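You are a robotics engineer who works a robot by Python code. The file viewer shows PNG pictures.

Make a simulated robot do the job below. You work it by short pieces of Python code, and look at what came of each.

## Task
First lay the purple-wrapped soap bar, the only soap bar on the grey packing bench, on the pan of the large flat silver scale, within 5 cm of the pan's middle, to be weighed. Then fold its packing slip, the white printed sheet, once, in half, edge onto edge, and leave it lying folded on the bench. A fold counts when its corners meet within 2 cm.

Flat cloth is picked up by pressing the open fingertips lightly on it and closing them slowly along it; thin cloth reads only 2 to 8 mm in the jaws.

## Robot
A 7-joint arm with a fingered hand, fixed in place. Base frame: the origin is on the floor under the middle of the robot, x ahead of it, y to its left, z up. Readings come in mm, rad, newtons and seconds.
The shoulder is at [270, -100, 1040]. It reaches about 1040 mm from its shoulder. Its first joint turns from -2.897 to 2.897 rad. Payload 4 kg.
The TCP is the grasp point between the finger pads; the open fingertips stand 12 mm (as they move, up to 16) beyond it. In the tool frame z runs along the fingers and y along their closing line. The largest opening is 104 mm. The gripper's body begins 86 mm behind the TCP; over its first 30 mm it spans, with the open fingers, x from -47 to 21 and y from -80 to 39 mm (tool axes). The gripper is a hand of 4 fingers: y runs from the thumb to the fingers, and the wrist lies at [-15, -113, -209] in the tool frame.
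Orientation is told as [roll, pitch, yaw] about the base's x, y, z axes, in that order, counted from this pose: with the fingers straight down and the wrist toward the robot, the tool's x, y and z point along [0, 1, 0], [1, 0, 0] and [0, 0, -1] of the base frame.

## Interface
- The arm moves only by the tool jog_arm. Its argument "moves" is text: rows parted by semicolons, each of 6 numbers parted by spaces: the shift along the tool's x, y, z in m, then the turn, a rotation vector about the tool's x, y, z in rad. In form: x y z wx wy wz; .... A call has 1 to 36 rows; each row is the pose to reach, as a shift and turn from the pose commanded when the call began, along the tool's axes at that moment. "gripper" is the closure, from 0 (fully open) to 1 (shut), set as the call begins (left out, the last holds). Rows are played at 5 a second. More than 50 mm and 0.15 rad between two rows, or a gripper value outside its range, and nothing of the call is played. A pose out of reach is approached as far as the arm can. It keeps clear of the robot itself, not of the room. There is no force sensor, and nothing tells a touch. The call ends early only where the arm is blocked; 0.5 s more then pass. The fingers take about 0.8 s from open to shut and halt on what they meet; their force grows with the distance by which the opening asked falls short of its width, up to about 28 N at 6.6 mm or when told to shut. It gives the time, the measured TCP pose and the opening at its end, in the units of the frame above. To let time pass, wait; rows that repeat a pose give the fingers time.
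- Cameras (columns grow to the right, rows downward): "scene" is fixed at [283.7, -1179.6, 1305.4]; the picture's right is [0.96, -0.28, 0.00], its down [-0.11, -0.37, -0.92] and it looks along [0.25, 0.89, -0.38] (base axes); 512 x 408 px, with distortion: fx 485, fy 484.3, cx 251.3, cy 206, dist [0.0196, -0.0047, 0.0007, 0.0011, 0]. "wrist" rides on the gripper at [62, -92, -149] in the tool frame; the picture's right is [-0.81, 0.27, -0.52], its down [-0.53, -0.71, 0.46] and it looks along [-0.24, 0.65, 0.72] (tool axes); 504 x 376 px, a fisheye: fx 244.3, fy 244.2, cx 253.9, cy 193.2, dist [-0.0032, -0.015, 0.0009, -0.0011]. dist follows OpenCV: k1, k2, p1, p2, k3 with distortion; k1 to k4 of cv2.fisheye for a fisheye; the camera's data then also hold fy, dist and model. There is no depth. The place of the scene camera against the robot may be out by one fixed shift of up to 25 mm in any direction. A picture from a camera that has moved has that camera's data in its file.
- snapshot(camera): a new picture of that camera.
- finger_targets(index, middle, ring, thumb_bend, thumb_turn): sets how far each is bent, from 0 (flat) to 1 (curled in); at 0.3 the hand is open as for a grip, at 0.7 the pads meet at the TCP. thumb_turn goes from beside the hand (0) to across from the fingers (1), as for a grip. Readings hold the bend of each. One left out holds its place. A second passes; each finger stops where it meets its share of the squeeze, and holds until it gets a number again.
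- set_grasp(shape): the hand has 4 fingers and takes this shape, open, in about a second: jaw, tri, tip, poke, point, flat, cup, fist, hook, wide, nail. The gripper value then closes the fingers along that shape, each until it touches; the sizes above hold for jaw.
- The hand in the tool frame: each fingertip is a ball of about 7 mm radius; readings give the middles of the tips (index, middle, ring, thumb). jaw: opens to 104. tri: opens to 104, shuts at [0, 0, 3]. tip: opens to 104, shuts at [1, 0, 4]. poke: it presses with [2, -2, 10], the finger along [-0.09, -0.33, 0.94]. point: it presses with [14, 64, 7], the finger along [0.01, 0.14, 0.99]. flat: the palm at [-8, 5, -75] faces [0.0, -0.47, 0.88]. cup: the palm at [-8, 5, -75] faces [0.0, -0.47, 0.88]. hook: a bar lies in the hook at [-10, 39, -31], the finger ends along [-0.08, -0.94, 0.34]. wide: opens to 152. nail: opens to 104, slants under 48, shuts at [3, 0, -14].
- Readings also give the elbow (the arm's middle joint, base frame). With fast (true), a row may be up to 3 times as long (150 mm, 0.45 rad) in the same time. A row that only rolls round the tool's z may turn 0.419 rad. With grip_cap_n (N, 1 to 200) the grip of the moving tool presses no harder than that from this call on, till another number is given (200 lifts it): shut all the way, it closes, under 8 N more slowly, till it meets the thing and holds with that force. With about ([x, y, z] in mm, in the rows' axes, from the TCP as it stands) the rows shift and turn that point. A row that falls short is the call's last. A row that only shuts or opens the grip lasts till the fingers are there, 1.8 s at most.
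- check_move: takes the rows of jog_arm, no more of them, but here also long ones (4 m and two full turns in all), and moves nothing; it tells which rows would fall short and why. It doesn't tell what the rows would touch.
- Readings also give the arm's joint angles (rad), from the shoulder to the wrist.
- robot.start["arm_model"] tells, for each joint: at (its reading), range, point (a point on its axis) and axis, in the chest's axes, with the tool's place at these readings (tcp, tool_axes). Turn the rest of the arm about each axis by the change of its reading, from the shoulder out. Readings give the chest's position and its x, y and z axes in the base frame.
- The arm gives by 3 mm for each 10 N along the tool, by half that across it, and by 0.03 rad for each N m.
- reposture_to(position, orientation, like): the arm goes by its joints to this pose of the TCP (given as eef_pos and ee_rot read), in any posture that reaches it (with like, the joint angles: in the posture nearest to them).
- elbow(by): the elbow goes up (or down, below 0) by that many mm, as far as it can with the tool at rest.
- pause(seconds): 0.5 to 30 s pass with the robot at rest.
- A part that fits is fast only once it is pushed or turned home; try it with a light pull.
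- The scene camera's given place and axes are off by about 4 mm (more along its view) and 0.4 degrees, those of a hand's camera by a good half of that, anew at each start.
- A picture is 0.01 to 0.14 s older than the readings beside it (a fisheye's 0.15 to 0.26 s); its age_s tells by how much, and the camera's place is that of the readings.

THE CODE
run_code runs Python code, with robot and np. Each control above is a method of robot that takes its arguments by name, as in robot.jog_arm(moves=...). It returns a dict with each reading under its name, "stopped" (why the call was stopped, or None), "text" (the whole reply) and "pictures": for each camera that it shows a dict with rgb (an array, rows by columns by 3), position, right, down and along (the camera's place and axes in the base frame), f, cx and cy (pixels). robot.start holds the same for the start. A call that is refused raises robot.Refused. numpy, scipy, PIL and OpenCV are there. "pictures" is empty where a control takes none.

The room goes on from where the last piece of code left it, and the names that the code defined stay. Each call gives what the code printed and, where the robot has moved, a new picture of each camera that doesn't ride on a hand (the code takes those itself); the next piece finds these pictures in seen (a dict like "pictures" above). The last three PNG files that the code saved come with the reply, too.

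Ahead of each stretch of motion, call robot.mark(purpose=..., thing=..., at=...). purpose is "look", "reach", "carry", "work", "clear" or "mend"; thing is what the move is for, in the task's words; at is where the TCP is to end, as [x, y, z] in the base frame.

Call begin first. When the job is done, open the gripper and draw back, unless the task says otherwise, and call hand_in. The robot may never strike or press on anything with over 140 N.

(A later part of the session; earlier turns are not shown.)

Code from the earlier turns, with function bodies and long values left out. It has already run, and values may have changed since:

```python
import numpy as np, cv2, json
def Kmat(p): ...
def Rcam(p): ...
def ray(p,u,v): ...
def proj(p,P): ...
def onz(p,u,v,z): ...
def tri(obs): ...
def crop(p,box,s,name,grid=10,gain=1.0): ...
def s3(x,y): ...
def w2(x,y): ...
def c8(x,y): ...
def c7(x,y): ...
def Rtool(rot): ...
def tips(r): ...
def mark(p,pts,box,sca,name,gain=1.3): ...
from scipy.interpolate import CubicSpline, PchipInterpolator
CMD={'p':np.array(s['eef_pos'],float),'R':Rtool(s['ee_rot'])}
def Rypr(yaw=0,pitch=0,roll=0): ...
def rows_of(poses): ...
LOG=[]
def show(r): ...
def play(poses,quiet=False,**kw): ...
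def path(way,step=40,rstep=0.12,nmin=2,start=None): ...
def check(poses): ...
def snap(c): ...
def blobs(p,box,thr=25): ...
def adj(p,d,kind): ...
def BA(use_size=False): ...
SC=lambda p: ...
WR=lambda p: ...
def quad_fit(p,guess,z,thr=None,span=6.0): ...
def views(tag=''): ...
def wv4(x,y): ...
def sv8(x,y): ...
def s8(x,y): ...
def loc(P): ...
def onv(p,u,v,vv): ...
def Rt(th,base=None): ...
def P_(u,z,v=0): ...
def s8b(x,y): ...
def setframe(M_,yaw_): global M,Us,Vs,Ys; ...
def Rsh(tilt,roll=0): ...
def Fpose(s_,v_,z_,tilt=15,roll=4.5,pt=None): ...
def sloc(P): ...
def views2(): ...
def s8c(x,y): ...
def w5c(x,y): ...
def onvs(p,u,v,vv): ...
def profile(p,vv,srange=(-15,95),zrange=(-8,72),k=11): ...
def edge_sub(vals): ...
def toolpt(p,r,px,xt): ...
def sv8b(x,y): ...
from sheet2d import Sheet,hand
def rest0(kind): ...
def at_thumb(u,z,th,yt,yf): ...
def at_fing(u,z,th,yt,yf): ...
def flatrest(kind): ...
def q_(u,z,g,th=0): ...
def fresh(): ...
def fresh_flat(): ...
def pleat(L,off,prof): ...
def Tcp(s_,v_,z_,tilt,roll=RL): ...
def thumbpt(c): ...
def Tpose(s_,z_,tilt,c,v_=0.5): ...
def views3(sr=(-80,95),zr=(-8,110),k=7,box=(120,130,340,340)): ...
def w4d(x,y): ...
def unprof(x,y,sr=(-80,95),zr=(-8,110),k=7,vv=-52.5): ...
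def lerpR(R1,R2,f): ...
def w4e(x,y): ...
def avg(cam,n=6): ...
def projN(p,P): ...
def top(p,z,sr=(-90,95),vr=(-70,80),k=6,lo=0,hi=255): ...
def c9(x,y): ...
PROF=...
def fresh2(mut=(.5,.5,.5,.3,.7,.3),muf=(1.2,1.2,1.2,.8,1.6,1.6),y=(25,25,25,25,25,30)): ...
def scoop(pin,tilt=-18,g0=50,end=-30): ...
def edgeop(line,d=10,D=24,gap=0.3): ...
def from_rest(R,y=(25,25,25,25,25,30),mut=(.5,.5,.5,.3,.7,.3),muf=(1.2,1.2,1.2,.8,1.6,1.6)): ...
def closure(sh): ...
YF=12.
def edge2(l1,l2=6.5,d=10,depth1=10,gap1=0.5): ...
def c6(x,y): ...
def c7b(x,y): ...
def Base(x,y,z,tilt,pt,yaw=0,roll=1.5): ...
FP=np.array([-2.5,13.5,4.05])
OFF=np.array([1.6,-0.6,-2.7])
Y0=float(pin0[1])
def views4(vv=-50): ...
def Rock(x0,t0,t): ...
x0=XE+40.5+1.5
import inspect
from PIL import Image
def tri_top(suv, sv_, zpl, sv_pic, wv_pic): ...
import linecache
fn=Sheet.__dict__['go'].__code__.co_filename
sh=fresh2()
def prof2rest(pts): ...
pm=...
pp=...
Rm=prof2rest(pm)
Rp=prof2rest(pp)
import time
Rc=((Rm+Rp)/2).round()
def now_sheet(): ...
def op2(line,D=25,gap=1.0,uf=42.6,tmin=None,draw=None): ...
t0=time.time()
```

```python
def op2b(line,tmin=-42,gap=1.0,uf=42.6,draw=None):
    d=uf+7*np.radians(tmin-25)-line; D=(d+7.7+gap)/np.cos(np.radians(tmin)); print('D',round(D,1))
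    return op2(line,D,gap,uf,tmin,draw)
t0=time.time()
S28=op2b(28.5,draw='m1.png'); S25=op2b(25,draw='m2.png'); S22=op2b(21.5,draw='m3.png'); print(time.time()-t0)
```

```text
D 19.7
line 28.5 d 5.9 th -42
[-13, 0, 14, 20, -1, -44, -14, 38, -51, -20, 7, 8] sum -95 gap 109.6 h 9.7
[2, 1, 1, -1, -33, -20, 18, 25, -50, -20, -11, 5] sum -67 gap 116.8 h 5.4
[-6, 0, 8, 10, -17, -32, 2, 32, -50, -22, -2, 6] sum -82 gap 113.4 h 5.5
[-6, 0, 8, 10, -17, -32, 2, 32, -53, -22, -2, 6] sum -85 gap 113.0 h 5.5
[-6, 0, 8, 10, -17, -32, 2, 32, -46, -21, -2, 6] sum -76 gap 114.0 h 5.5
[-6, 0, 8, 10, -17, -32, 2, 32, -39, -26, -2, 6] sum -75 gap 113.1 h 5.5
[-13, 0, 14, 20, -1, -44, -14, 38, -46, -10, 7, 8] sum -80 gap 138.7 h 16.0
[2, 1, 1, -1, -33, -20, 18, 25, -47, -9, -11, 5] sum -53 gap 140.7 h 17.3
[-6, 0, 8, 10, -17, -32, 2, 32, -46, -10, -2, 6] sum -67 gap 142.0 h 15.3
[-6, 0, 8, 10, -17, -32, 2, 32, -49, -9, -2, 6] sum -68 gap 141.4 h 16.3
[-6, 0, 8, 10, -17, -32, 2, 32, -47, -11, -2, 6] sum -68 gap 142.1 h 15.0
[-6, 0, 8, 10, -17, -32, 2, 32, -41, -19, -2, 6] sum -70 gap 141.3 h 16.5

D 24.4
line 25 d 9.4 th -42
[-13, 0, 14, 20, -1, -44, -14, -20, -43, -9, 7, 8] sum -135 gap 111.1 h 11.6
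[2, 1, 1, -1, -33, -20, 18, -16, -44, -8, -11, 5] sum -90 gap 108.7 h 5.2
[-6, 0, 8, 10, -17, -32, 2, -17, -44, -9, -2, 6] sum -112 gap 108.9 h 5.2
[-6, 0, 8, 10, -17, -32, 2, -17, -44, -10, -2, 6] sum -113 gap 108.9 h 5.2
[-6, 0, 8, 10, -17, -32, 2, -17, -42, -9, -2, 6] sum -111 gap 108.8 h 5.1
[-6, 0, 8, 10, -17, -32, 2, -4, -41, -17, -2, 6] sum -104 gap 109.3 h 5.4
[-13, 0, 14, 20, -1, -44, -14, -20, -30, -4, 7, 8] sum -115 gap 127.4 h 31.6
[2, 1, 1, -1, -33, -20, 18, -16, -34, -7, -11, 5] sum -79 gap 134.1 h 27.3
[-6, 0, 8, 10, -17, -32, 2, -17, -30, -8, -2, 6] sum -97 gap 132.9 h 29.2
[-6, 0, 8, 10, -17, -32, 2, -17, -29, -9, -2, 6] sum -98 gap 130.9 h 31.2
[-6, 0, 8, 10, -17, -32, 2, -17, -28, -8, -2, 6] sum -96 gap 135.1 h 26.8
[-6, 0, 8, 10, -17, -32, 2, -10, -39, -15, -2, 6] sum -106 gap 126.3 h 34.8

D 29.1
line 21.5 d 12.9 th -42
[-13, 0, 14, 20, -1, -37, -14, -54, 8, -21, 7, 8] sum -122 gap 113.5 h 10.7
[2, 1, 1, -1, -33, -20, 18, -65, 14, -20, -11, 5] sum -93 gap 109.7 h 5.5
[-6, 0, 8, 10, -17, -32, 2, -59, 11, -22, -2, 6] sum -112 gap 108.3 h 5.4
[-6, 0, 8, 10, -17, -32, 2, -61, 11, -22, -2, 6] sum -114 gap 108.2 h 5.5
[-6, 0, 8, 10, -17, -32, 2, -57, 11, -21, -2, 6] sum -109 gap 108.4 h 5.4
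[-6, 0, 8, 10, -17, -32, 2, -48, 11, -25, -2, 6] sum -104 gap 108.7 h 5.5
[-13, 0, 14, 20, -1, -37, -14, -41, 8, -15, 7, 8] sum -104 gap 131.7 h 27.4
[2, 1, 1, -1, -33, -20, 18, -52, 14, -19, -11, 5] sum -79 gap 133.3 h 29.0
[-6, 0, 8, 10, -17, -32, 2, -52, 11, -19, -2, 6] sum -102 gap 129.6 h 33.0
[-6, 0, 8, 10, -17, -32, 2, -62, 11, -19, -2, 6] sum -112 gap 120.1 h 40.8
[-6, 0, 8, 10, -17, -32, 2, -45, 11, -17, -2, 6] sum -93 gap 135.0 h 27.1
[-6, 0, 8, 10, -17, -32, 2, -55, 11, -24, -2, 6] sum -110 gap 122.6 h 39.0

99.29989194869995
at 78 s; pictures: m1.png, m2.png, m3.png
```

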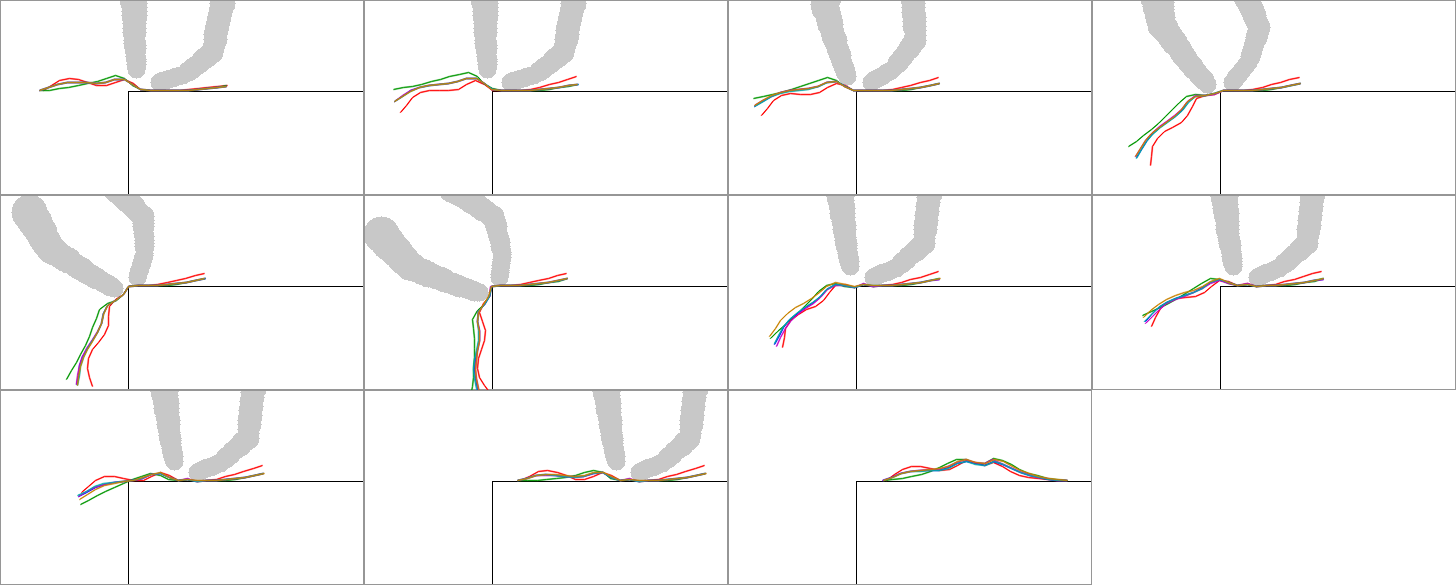

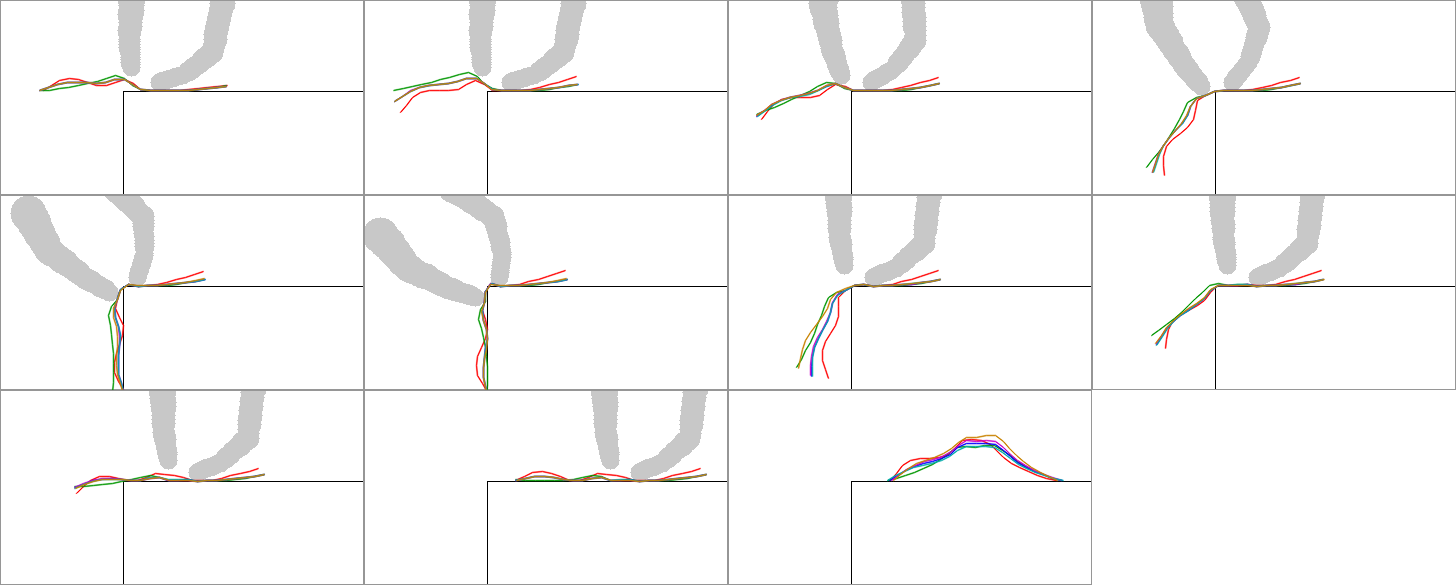

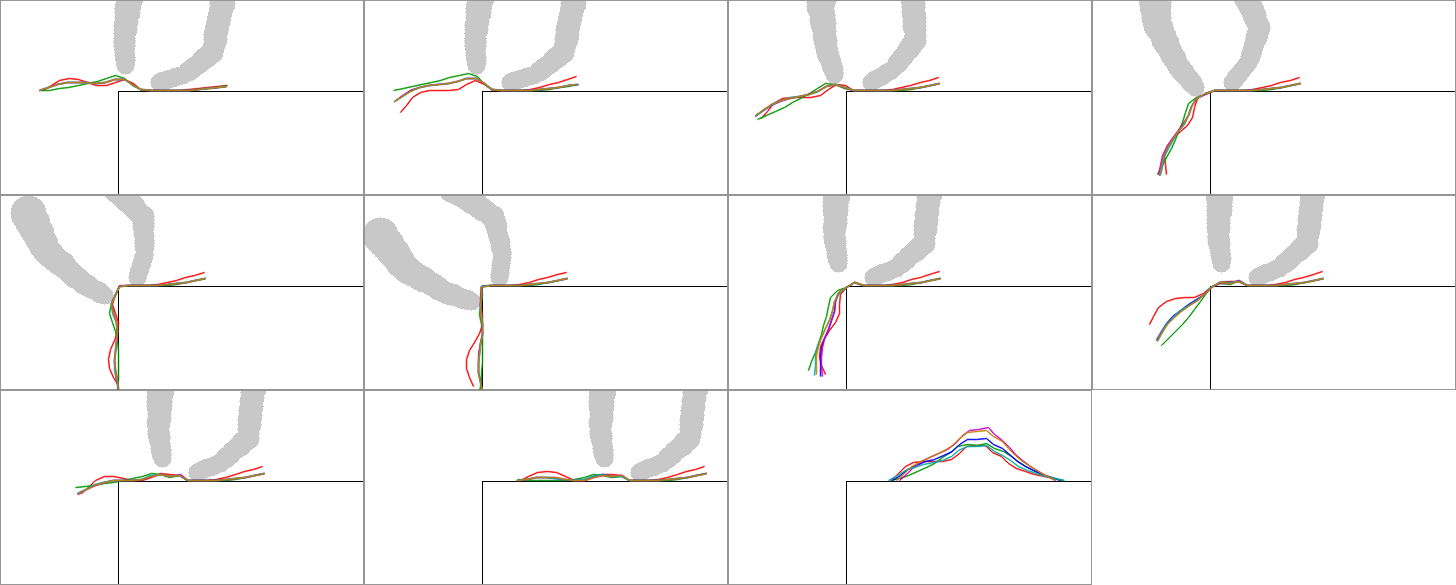

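```python
def op2c(line,tmin=-42,gap=1.0,uf=34.6,draw=None):
    d=uf-line; D=(d+7.7+gap)/np.cos(np.radians(tmin)); print('line',line,'d',d,'D',round(D,1))
    sh=now_sheet(); yf=13; yt=D-yf
    sh.go(at_fing(uf,45,25,yt,yf),0.1,snaps=0); sh.go(at_fing(uf,6.9,25,yt,yf),0.4,snaps=0)
    off=sh.x[2,11].real-28.5; print('off',round(off,1))
    sh.ue=line-10+off; u=uf-10+0
    sh.go(at_fing(u,6.9,25,yt,yf),0.3)
    for t in (0,tmin/2-8,tmin): sh.go(at_fing(u,6.9,t,yt,yf),0.3)
    sh.rep(3,15)
    for t in (tmin/2,0,20): sh.go(at_fing(u,6.9,t,yt,yf),0.2,snaps=int(t==20))
    sh.go(at_fing(u+15,6.9,20,yt,yf),0.3); sh.go(at_fing(u+40,6.9,20,yt,yf),0.3); sh.go(at_fing(u+100,6.9,20,yt,yf),0.5,snaps=0)
    sh.go(at_fing(u+100,80,20,yt,yf),0.4,snaps=0); sh.go(sh.q,0.4); sh.rep(3,15); print()
    if draw: sh.draw(draw,-80,200,1.3,4,zt=70,zb=80)
    return sh
t0=time.time()
S28=op2c(28.5,draw='m1.png'); S25=op2c(25,draw='m2.png'); S22=op2c(21.5,draw='m3.png'); print(time.time()-t0)
```

```text
line 28.5 d 6.100000000000001 D 19.9
off -0.1
[-13, 0, 14, 20, -1, -44, -14, -43, 8, -31, 7, 8] sum -128 gap 104.2 h 3.1
[2, 1, 1, -1, -33, -20, 18, -47, 14, -20, -11, 5] sum -75 gap 105.4 h 2.1
[-6, 0, 8, 10, -17, -32, 2, -45, 11, -26, -2, 6] sum -102 gap 105.4 h 2.1
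[-6, 0, 8, 10, -17, -32, 2, -47, 11, -26, -2, 6] sum -104 gap 105.5 h 2.1
[-6, 0, 8, 10, -17, -32, 2, -44, 11, -26, -2, 6] sum -101 gap 105.3 h 2.2
[-6, 0, 8, 10, -17, -32, 2, -39, 11, -26, -2, 6] sum -96 gap 105.7 h 2.2
[-13, 0, 14, 20, -1, -44, -14, -25, 8, -31, 7, 8] sum -110 gap 130.8 h 28.7
[2, 1, 1, -1, -33, -20, 18, -41, 14, -20, -11, 5] sum -69 gap 137.0 h 24.5
[-6, 0, 8, 10, -17, -32, 2, -32, 11, -26, -2, 6] sum -89 gap 136.5 h 25.7
[-6, 0, 8, 10, -17, -32, 2, -31, 11, -26, -2, 6] sum -88 gap 135.3 h 27.1
[-6, 0, 8, 10, -17, -32, 2, -33, 11, -26, -2, 6] sum -90 gap 137.1 h 24.8
[-6, 0, 8, 10, -17, -32, 2, -40, 11, -26, -2, 6] sum -97 gap 131.1 h 31.4

line 25 d 9.600000000000001 D 24.6
off -0.1
[-13, 0, 14, 20, -1, -40, -17, -32, 8, -31, 7, 8] sum -116 gap 108.6 h 5.5
[2, 1, 1, -1, -33, -20, -15, -35, 14, -20, -11, 5] sum -96 gap 108.7 h 3.4
[-6, 0, 8, 10, -17, -32, -15, -34, 11, -26, -2, 6] sum -108 gap 106.5 h 3.0
[-6, 0, 8, 10, -17, -32, -16, -34, 11, -26, -2, 6] sum -108 gap 106.3 h 3.0
[-6, 0, 8, 10, -17, -32, -14, -34, 11, -26, -2, 6] sum -107 gap 106.5 h 3.0
[-6, 0, 8, 10, -17, -32, -1, -34, 11, -26, -2, 6] sum -95 gap 106.5 h 2.8
[-13, 0, 14, 20, -1, -40, -30, -13, 8, -31, 7, 8] sum -110 gap 130.6 h 29.5
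[2, 1, 1, -1, -33, -20, -22, -19, 14, -20, -11, 5] sum -87 gap 129.5 h 33.3
[-6, 0, 8, 10, -17, -32, -26, -12, 11, -26, -2, 6] sum -97 gap 132.4 h 30.7
[-6, 0, 8, 10, -17, -32, -22, -14, 11, -26, -2, 6] sum -95 gap 131.6 h 31.5
[-6, 0, 8, 10, -17, -32, -27, -12, 11, -26, -2, 6] sum -98 gap 133.4 h 29.8
[-6, 0, 8, 10, -17, -32, -3, -34, 11, -26, -2, 6] sum -96 gap 131.3 h 31.1

line 21.5 d 13.100000000000001 D 29.3
off -0.1
[-13, 0, 14, 20, -1, -44, -44, 24, 8, -31, 7, 8] sum -91 gap 104.7 h 4.1
[2, 1, 1, -1, -33, -20, -52, 21, 14, -20, -11, 5] sum -77 gap 107.8 h 2.1
[-6, 0, 8, 10, -17, -32, -47, 22, 11, -26, -2, 6] sum -84 gap 105.2 h 2.2
[-6, 0, 8, 10, -17, -32, -48, 23, 11, -26, -2, 6] sum -84 gap 105.1 h 2.2
[-6, 0, 8, 10, -17, -32, -46, 21, 11, -26, -2, 6] sum -85 gap 105.4 h 2.2
[-6, 0, 8, 10, -17, -32, -42, 25, 11, -26, -2, 6] sum -76 gap 105.3 h 2.2
[-13, 0, 14, 20, -1, -44, -42, 24, 8, -31, 7, 8] sum -90 gap 135.5 h 22.1
[2, 1, 1, -1, -33, -20, -43, 21, 14, -20, -11, 5] sum -68 gap 133.7 h 28.6
[-6, 0, 8, 10, -17, -32, -47, 22, 11, -26, -2, 6] sum -84 gap 134.6 h 27.6
[-6, 0, 8, 10, -17, -32, -48, 23, 11, -26, -2, 6] sum -84 gap 133.4 h 28.9
[-6, 0, 8, 10, -17, -32, -41, 21, 11, -26, -2, 6] sum -80 gap 137.2 h 24.6
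[-6, 0, 8, 10, -17, -32, -42, 25, 11, -26, -2, 6] sum -76 gap 136.5 h 25.4

72.87364745140076
at 78 s; pictures: m1.png, m2.png, m3.png
```

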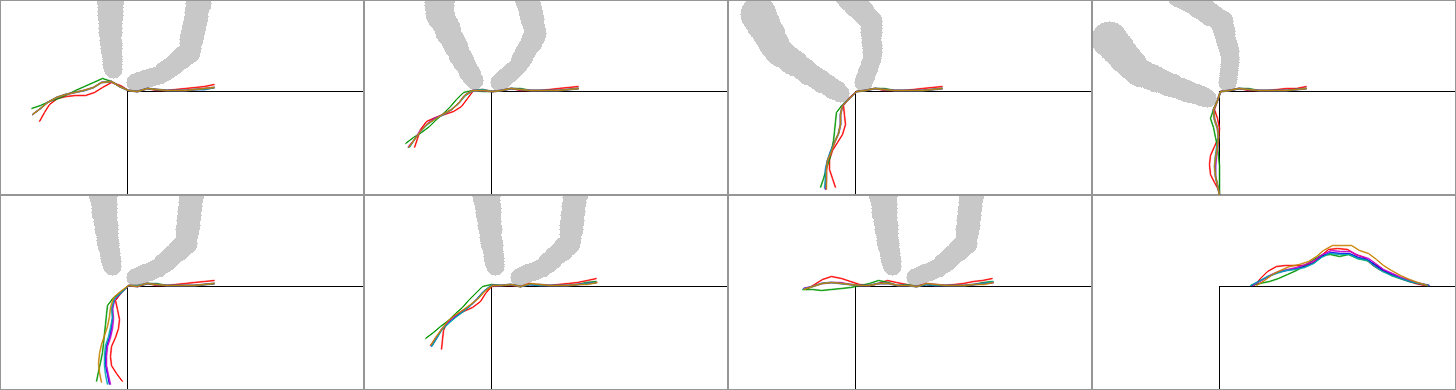

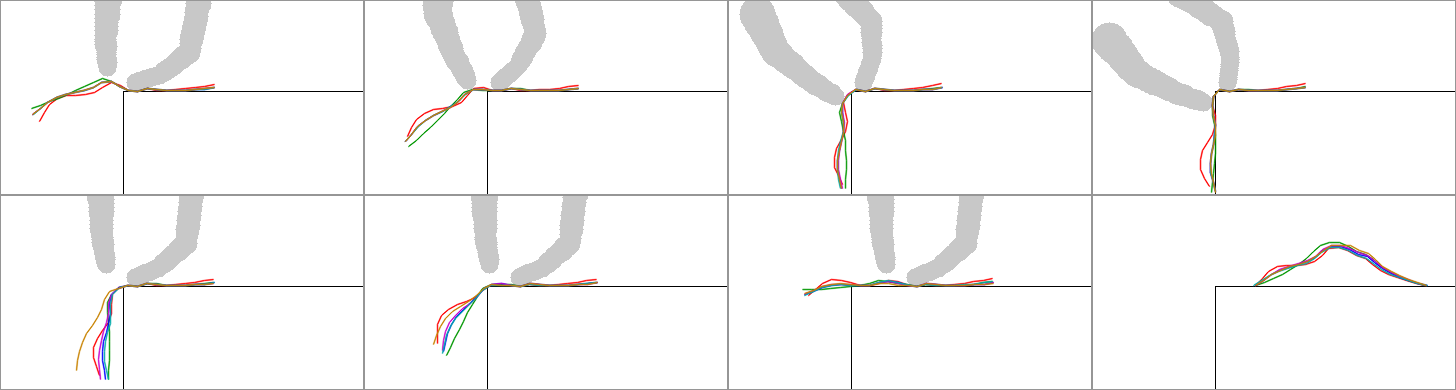

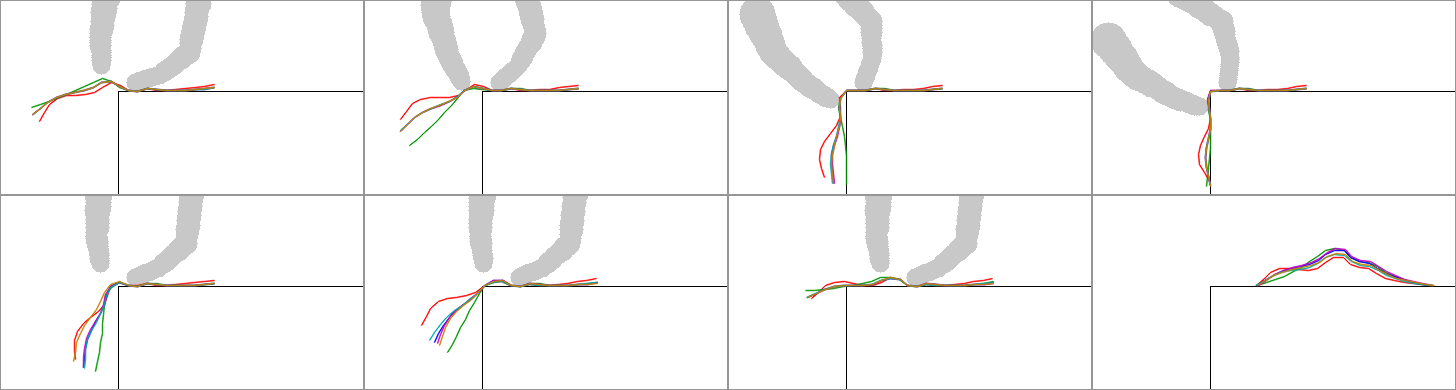

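```python
robot.mark(purpose="work",thing="packing slip",at=[float(v) for v in CMD['p']-OFF])
r=robot.finger_targets(thumb_bend=0.665,thumb_turn=1.0); LOG.append(r); show(r)
print(r['fingertips'])
print([sloc(t) for t in tips(r)])
wv,sv=views4()
sa=avg('scene',4)
crop(sa,(175,270,320,385),8,'c2.png',grid=10,gain=1.1)
```

```text
{'t': 79.4, 'eef_pos': [431.5, -630.3, 903.3], 'ee_rot': [0.037, 0.432, 0.011], 'width': 11.5, 'bend': [0.66, 0.66, 0.65, 0.66, 1.0], 'stopped': None}
 tips [[441.4, -624.1, 894.4], [441.6, -641.2, 893.5], [444.0, -657.7, 896.6], [417.1, -629.9, 906.7]] 
 q [1.25, 0.585, -0.087, 1.74, 0.361, 0.826, -1.562] cmd [ 433.4 -630.9  902.2]
[[5.9, 12.8, 4.1], [-11.2, 13.2, 4.3], [-27.6, 13.9, -0.1], [0.4, -14.5, 3.0]]
[array([-42.4,   8.3,   4.4]), array([-42.6,  -8.8,   3.5]), array([-45. , -25.3,   6.6]), array([-18.1,   2.5,  16.7])]
at 79 s; pictures: scene, c1.png, w2.png, c2.png
```

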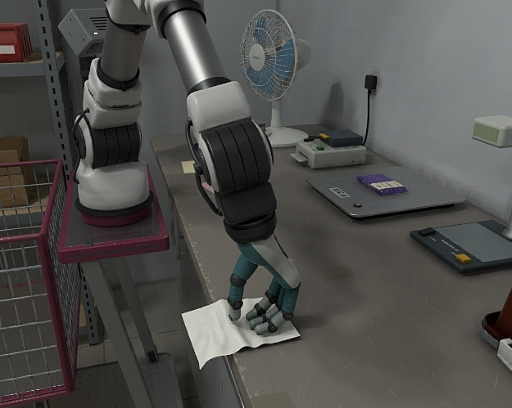

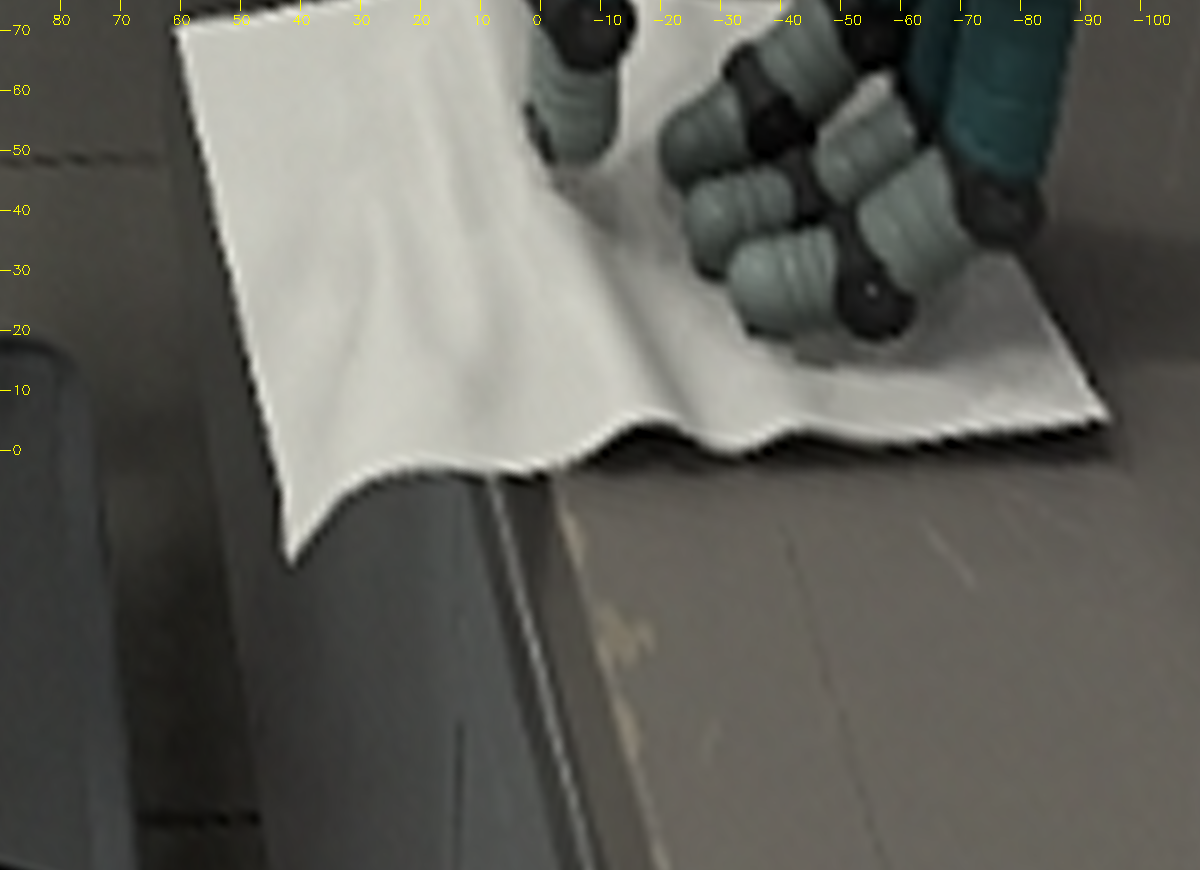

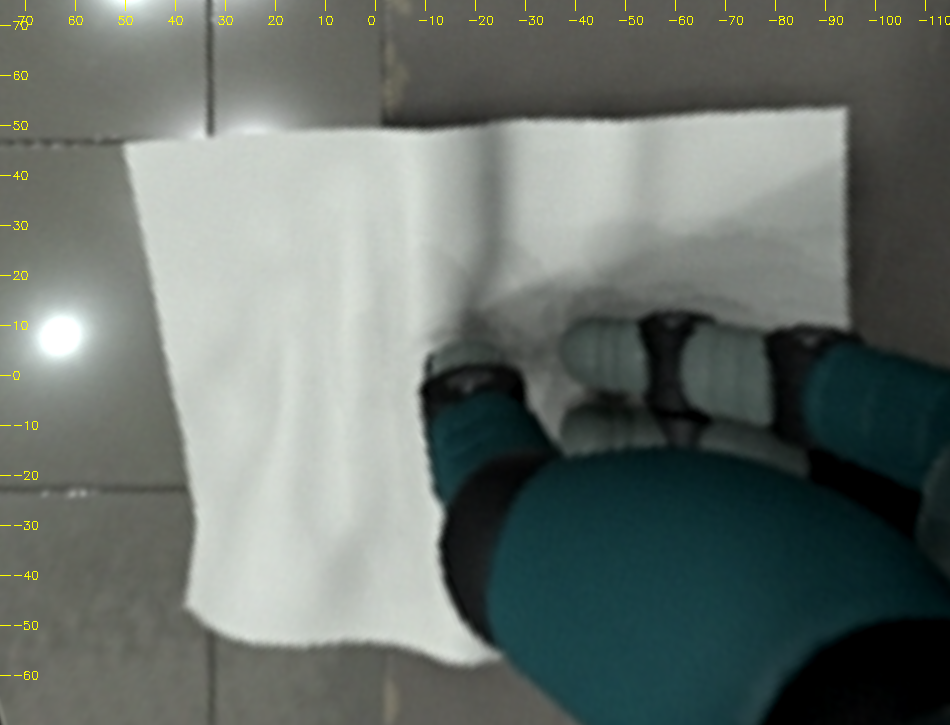

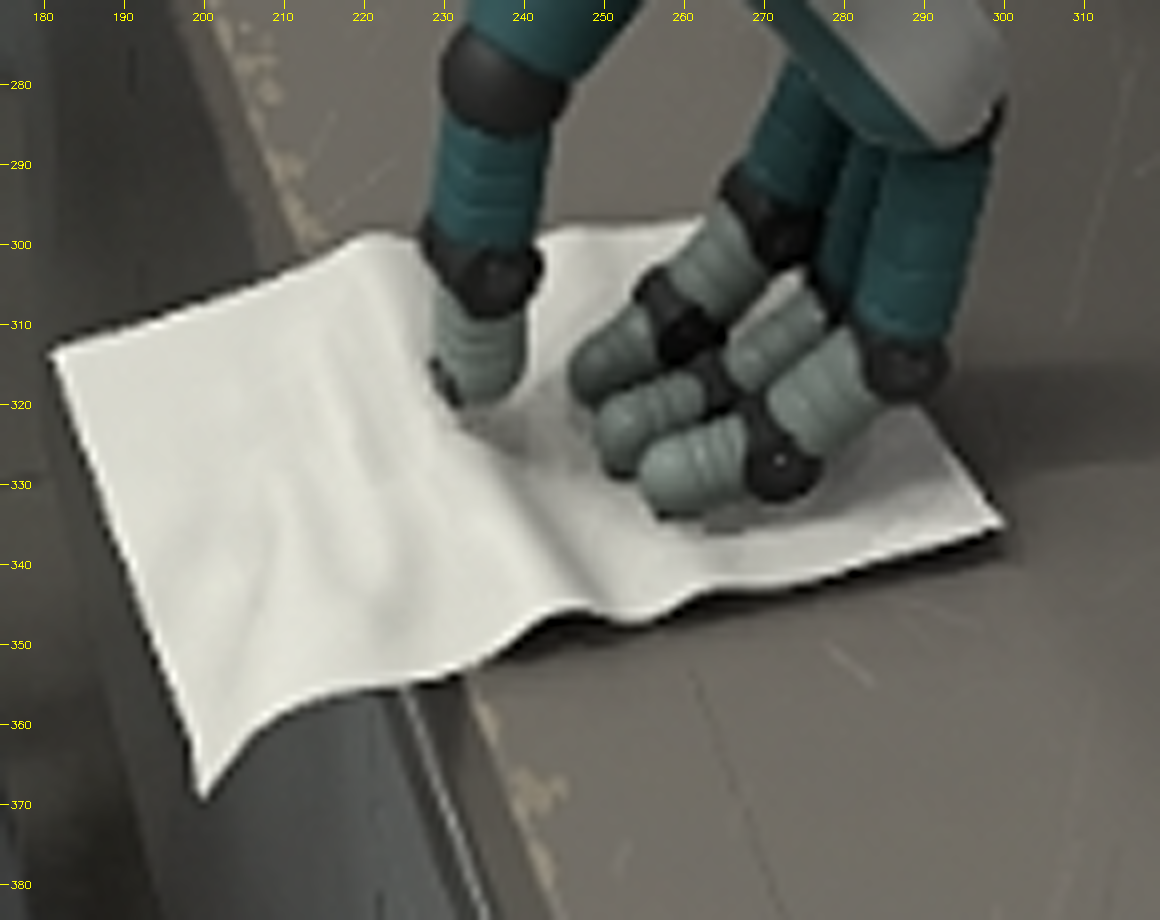

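```python
def Rk(x0,t,z=893.4,yaw=0): return Base(x0+7*np.radians(t-14),Y0,z,t,FP,yaw,2)
pe=Rk(x0-14,25,893.4,-0.7)
robot.mark(purpose="work",thing="packing slip",at=[float(v) for v in pe[0]-OFF])
poses=[Rk(x0,25,894.2),Rk(x0,25,893.4),Rk(x0-2,25,893.4,-0.1),Rk(x0-7,25,893.4,-0.35),Rk(x0-12,25,893.4,-0.6),pe]
r=play(poses)
print(r['fingertips']); print([sloc(t) for t in tips(r)])
wv,sv=views4()
sa=avg('scene',4)
crop(sa,(165,270,310,385),8,'c2.png',grid=10,gain=1.1)
```

```text
{'t': 80.9, 'eef_pos': [419.0, -629.1, 903.7], 'ee_rot': [0.026, 0.43, 0.002], 'width': 10.4, 'bend': [0.67, 0.67, 0.65, 0.66, 1.0], 'stopped': None}
 tips [[428.3, -622.7, 895.9], [428.4, -640.3, 895.7], [431.4, -656.7, 897.3], [406.0, -629.1, 906.3]] 
 q [1.271, 0.576, -0.087, 1.759, 0.365, 0.812, -1.583] cmd [ 419.4 -630.7  900.1]
[[6.3, 11.7, 3.4], [-11.3, 11.9, 3.1], [-27.6, 13.9, -0.1], [-0.1, -12.9, 3.0]]
[array([-29.3,   9.8,   5.9]), array([-29.4,  -7.8,   5.7]), array([-32.4, -24.2,   7.3]), array([-7. ,  3.3, 16.3])]
at 81 s; pictures: scene, c1.png, w2.png, c2.png
```

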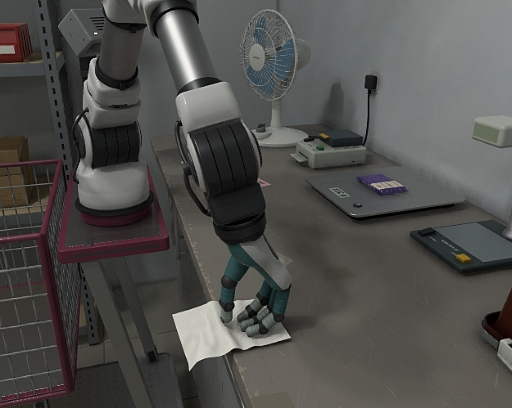

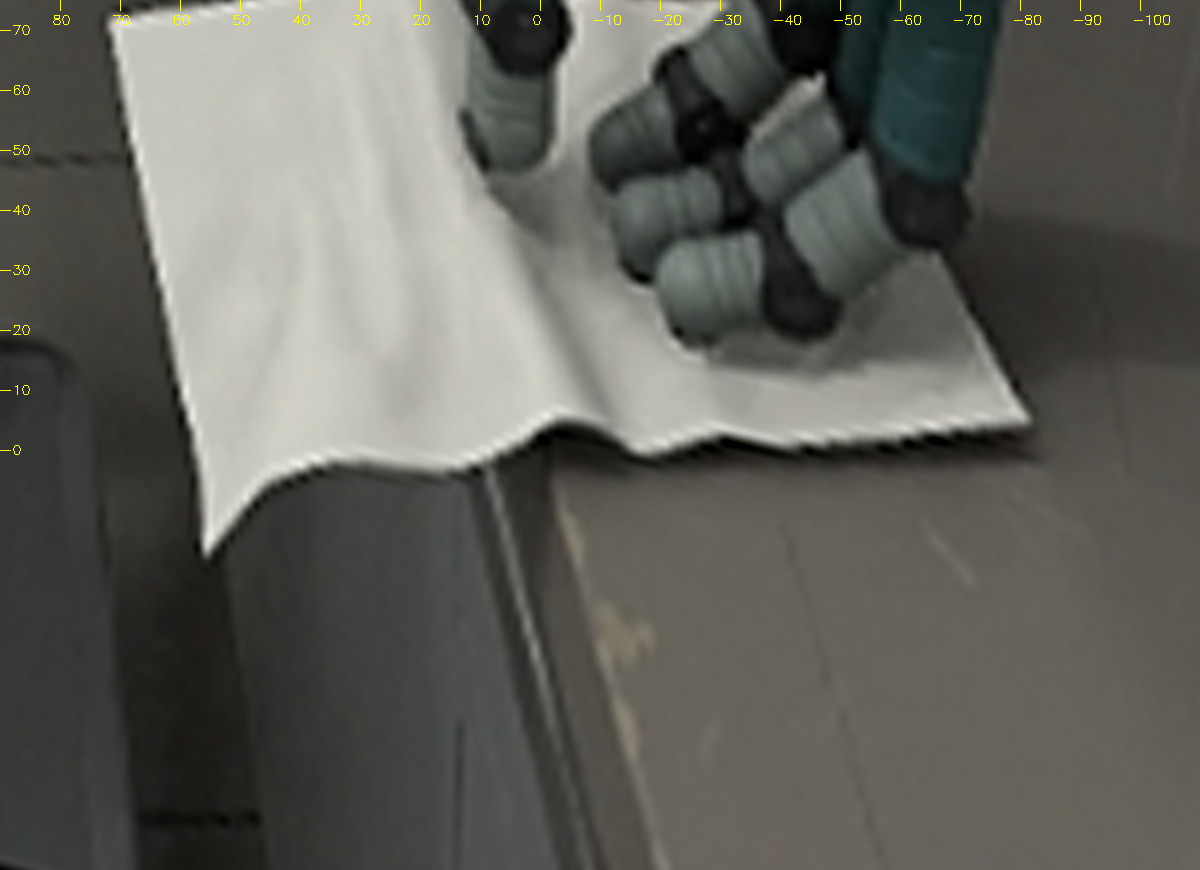

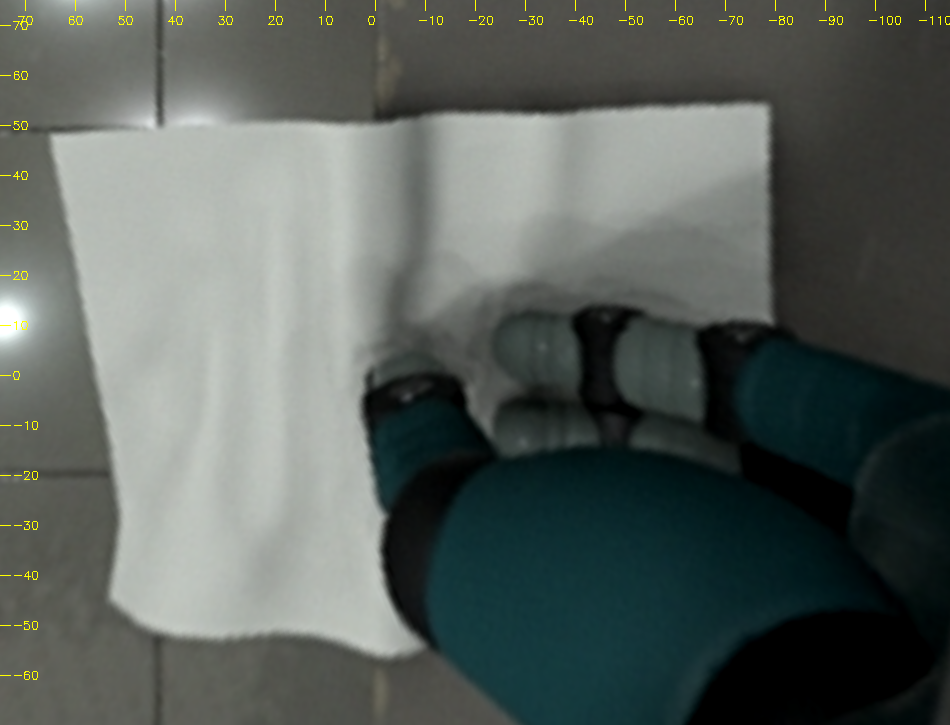

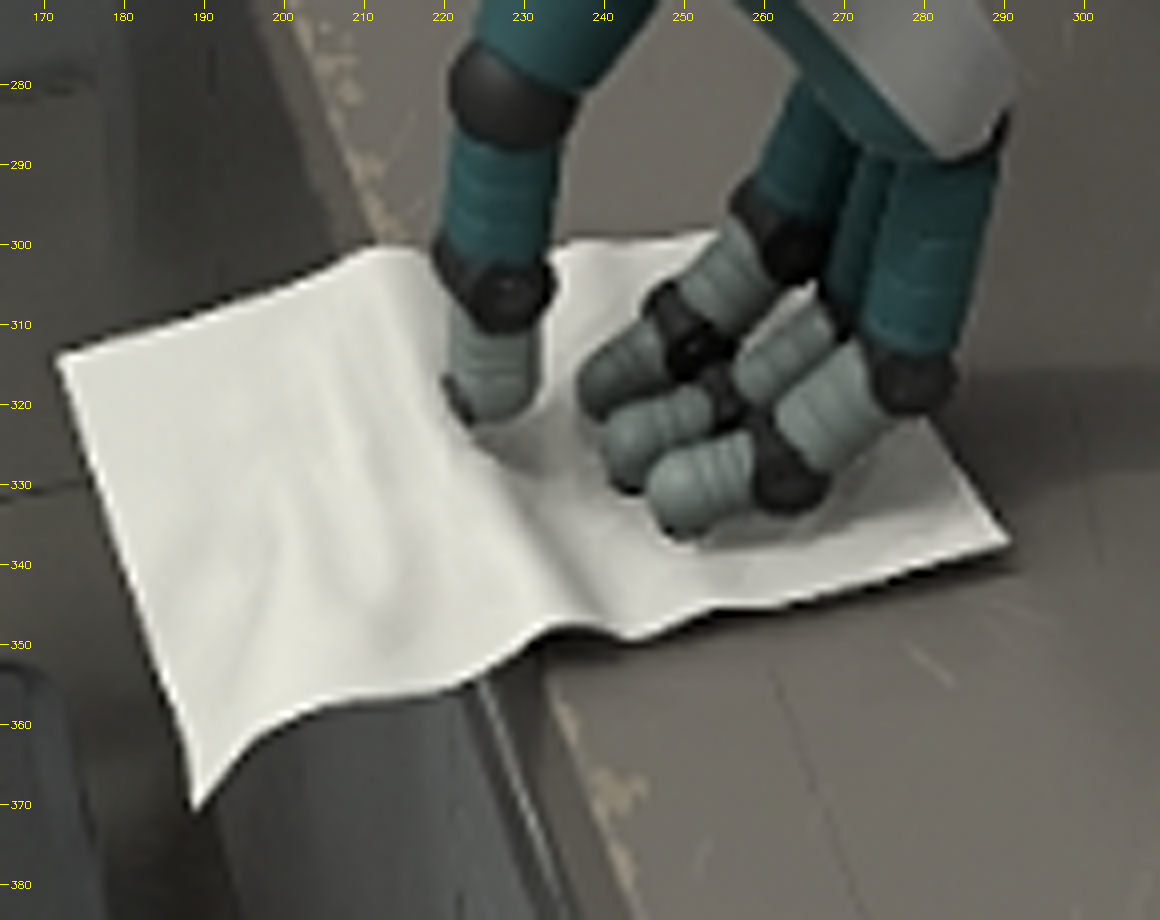

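```python
x1=x0-25.5; yw=-1.3
zf=lambda t: 893.4+0.8*np.clip((25-t)/40,0,1)
pe=Rk(x1,-37,zf(-37),yw)
robot.mark(purpose="work",thing="packing slip",at=[float(v) for v in pe[0]-OFF])
poses=[Rk(x0-17,25,893.4,-0.9),Rk(x0-22,24.5,893.4,-1.1),Rk(x1+0.5,22,893.4,yw)]+[Rk(x1,t,zf(t),yw) for t in (16,9,2,-5,-12,-19,-25,-30,-34,-36,-37)]
check(poses)
r=play(poses)
print(r['fingertips']); print([sloc(t) for t in tips(r)])
sa=avg('scene',4)
crop(sa,(165,270,310,400),8,'c2.png',grid=10,gain=1.3)
wv0=snap('wrist'); crop(wv0,(110,150,380,376),4,'w2.png',grid=20,gain=1.7)
```

```text
every row is in reach
fingertips at the last pose, as now bent (base frame): [[408.0, -623.0, 893.0], [408.0, -640.0, 892.0], [407.0, -657.0, 895.0], [388.0, -628.0, 878.0]]
{'t': 84.2, 'eef_pos': [396.1, -628.3, 891.1], 'ee_rot': [0.056, -0.649, -0.055], 'width': 12.3, 'bend': [0.65, 0.64, 0.65, 0.66, 1.0], 'stopped': None}
 tips [[409.9, -622.8, 897.2], [408.7, -639.1, 895.9], [406.5, -656.5, 898.3], [387.7, -627.8, 880.9]] 
 q [2.026, 0.857, 0.387, 1.831, 1.114, 1.18, -2.512] cmd [ 397.7 -630.1  886.7]
[[6.1, 14.4, 3.6], [-10.3, 13.4, 3.6], [-27.6, 13.9, -0.1], [-0.1, -12.9, 3.0]]
[array([-10.9,   9.7,   7.2]), array([-9.7, -6.6,  5.9]), array([ -7.5, -24. ,   8.3]), array([11.3,  4.7, -9.1])]
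at 84 s; pictures: scene, c2.png, w2.png
```

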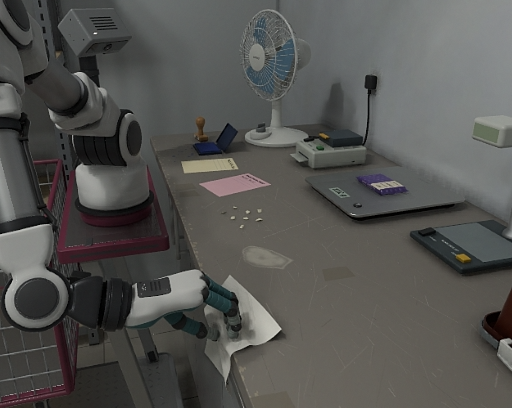

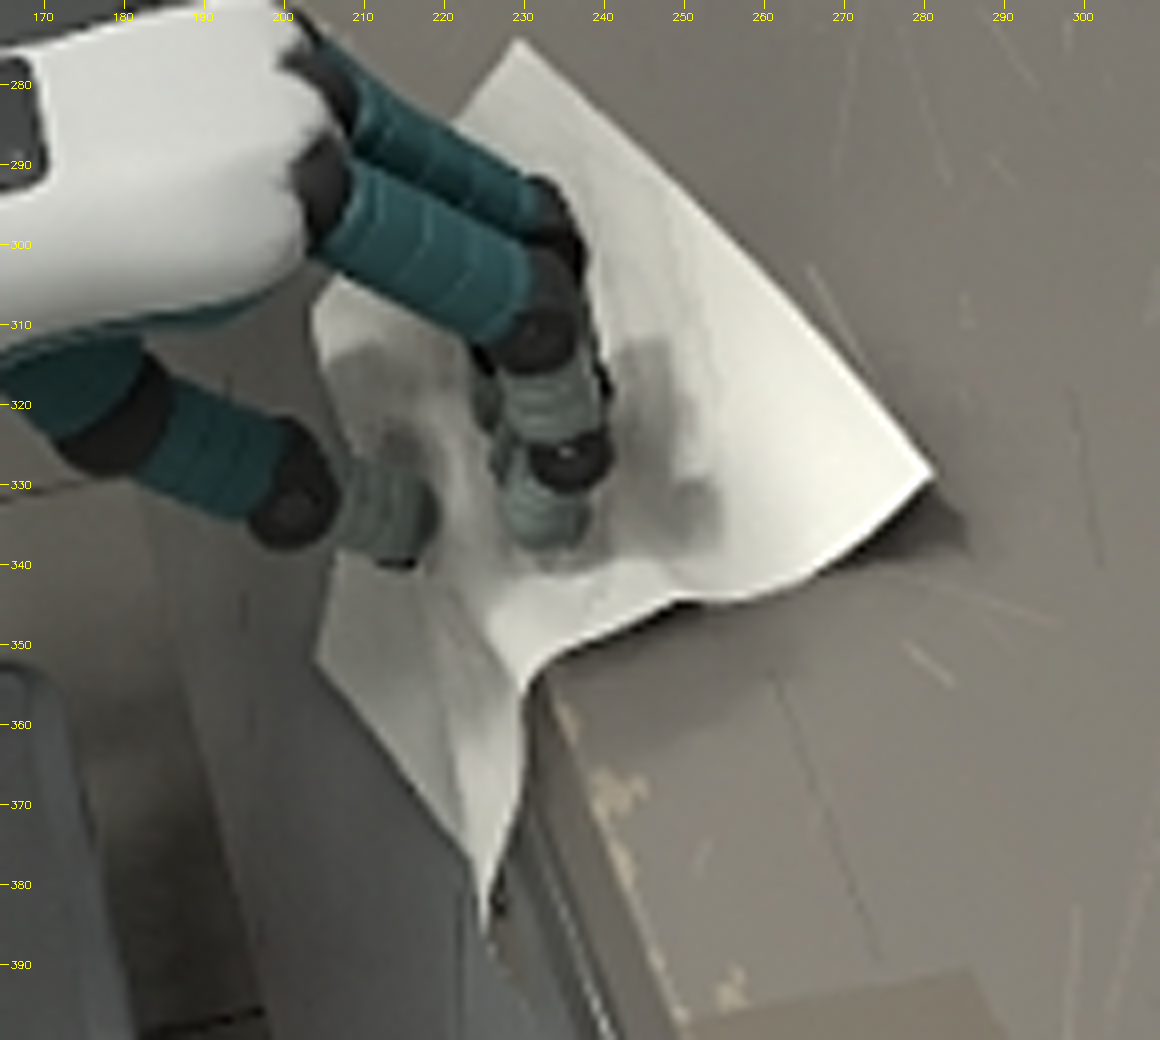

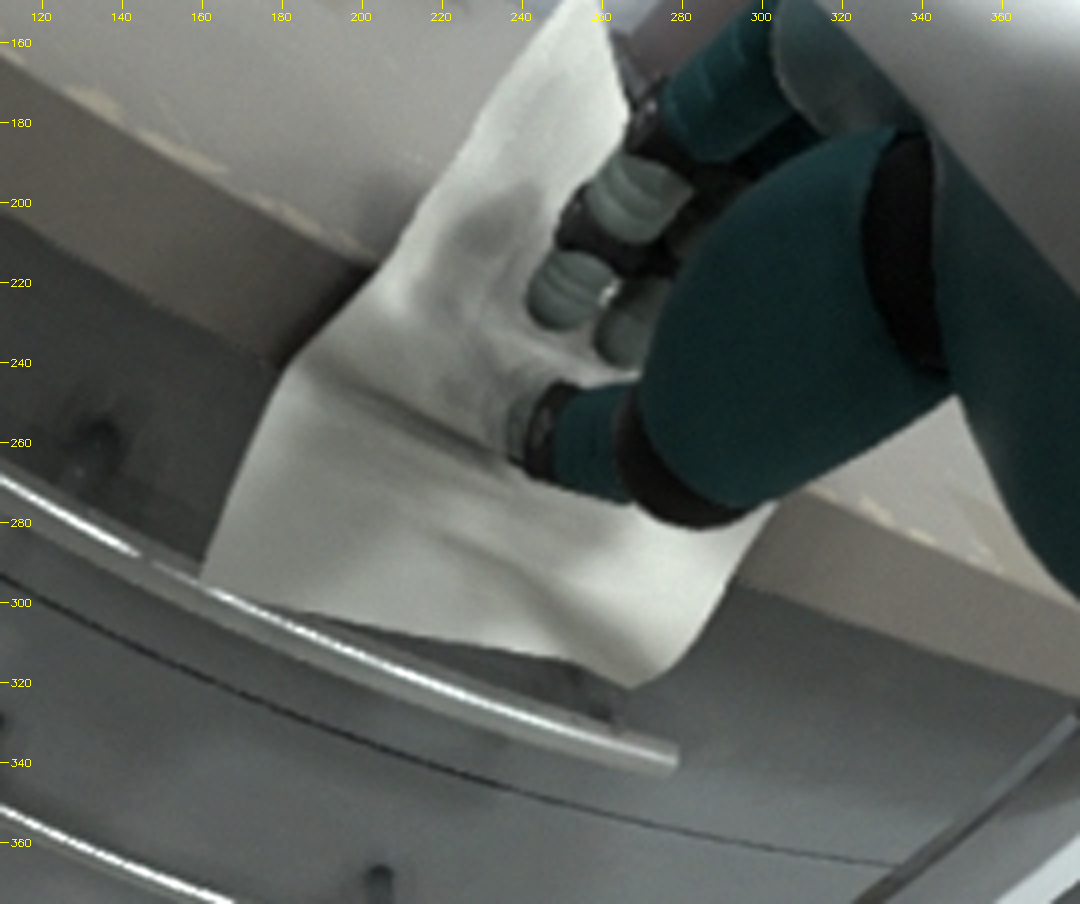

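```python
crop(wv0,(200,110,330,230),7,'w3.png',grid=10,gain=1.5)
for a,b in (((229.5,274.3),(257.5,146)),((203.3,309),(181,241)),((204,351.5),(159.5,294)),((225,386),(268,321.5))):
    X,res=tri([(SC(sa),*a),(WR(wv0),*b)]); print(sloc(X),res)
Image.fromarray(profile(SC(sa),48,(-90,60),(-80,60),6)).save('c1.png')
Image.fromarray(profile(SC(sa),-54,(-90,60),(-80,60),6)).save('c2.png')
print(sloc(WR(wv0)['position']))
```

```text
[-19.6  34.2  62.1] [1.2 1.2]
[19.9 53.6 -8.5] [7.6 7.6]
[ 20.1  44.3 -69.3] [0.5 0.5]
[ 11.3 -50.2 -56.7] [2.6 2.6]
[162.4  64.6  65.8]
at 84 s; pictures: w3.png, c1.png, c2.png
```

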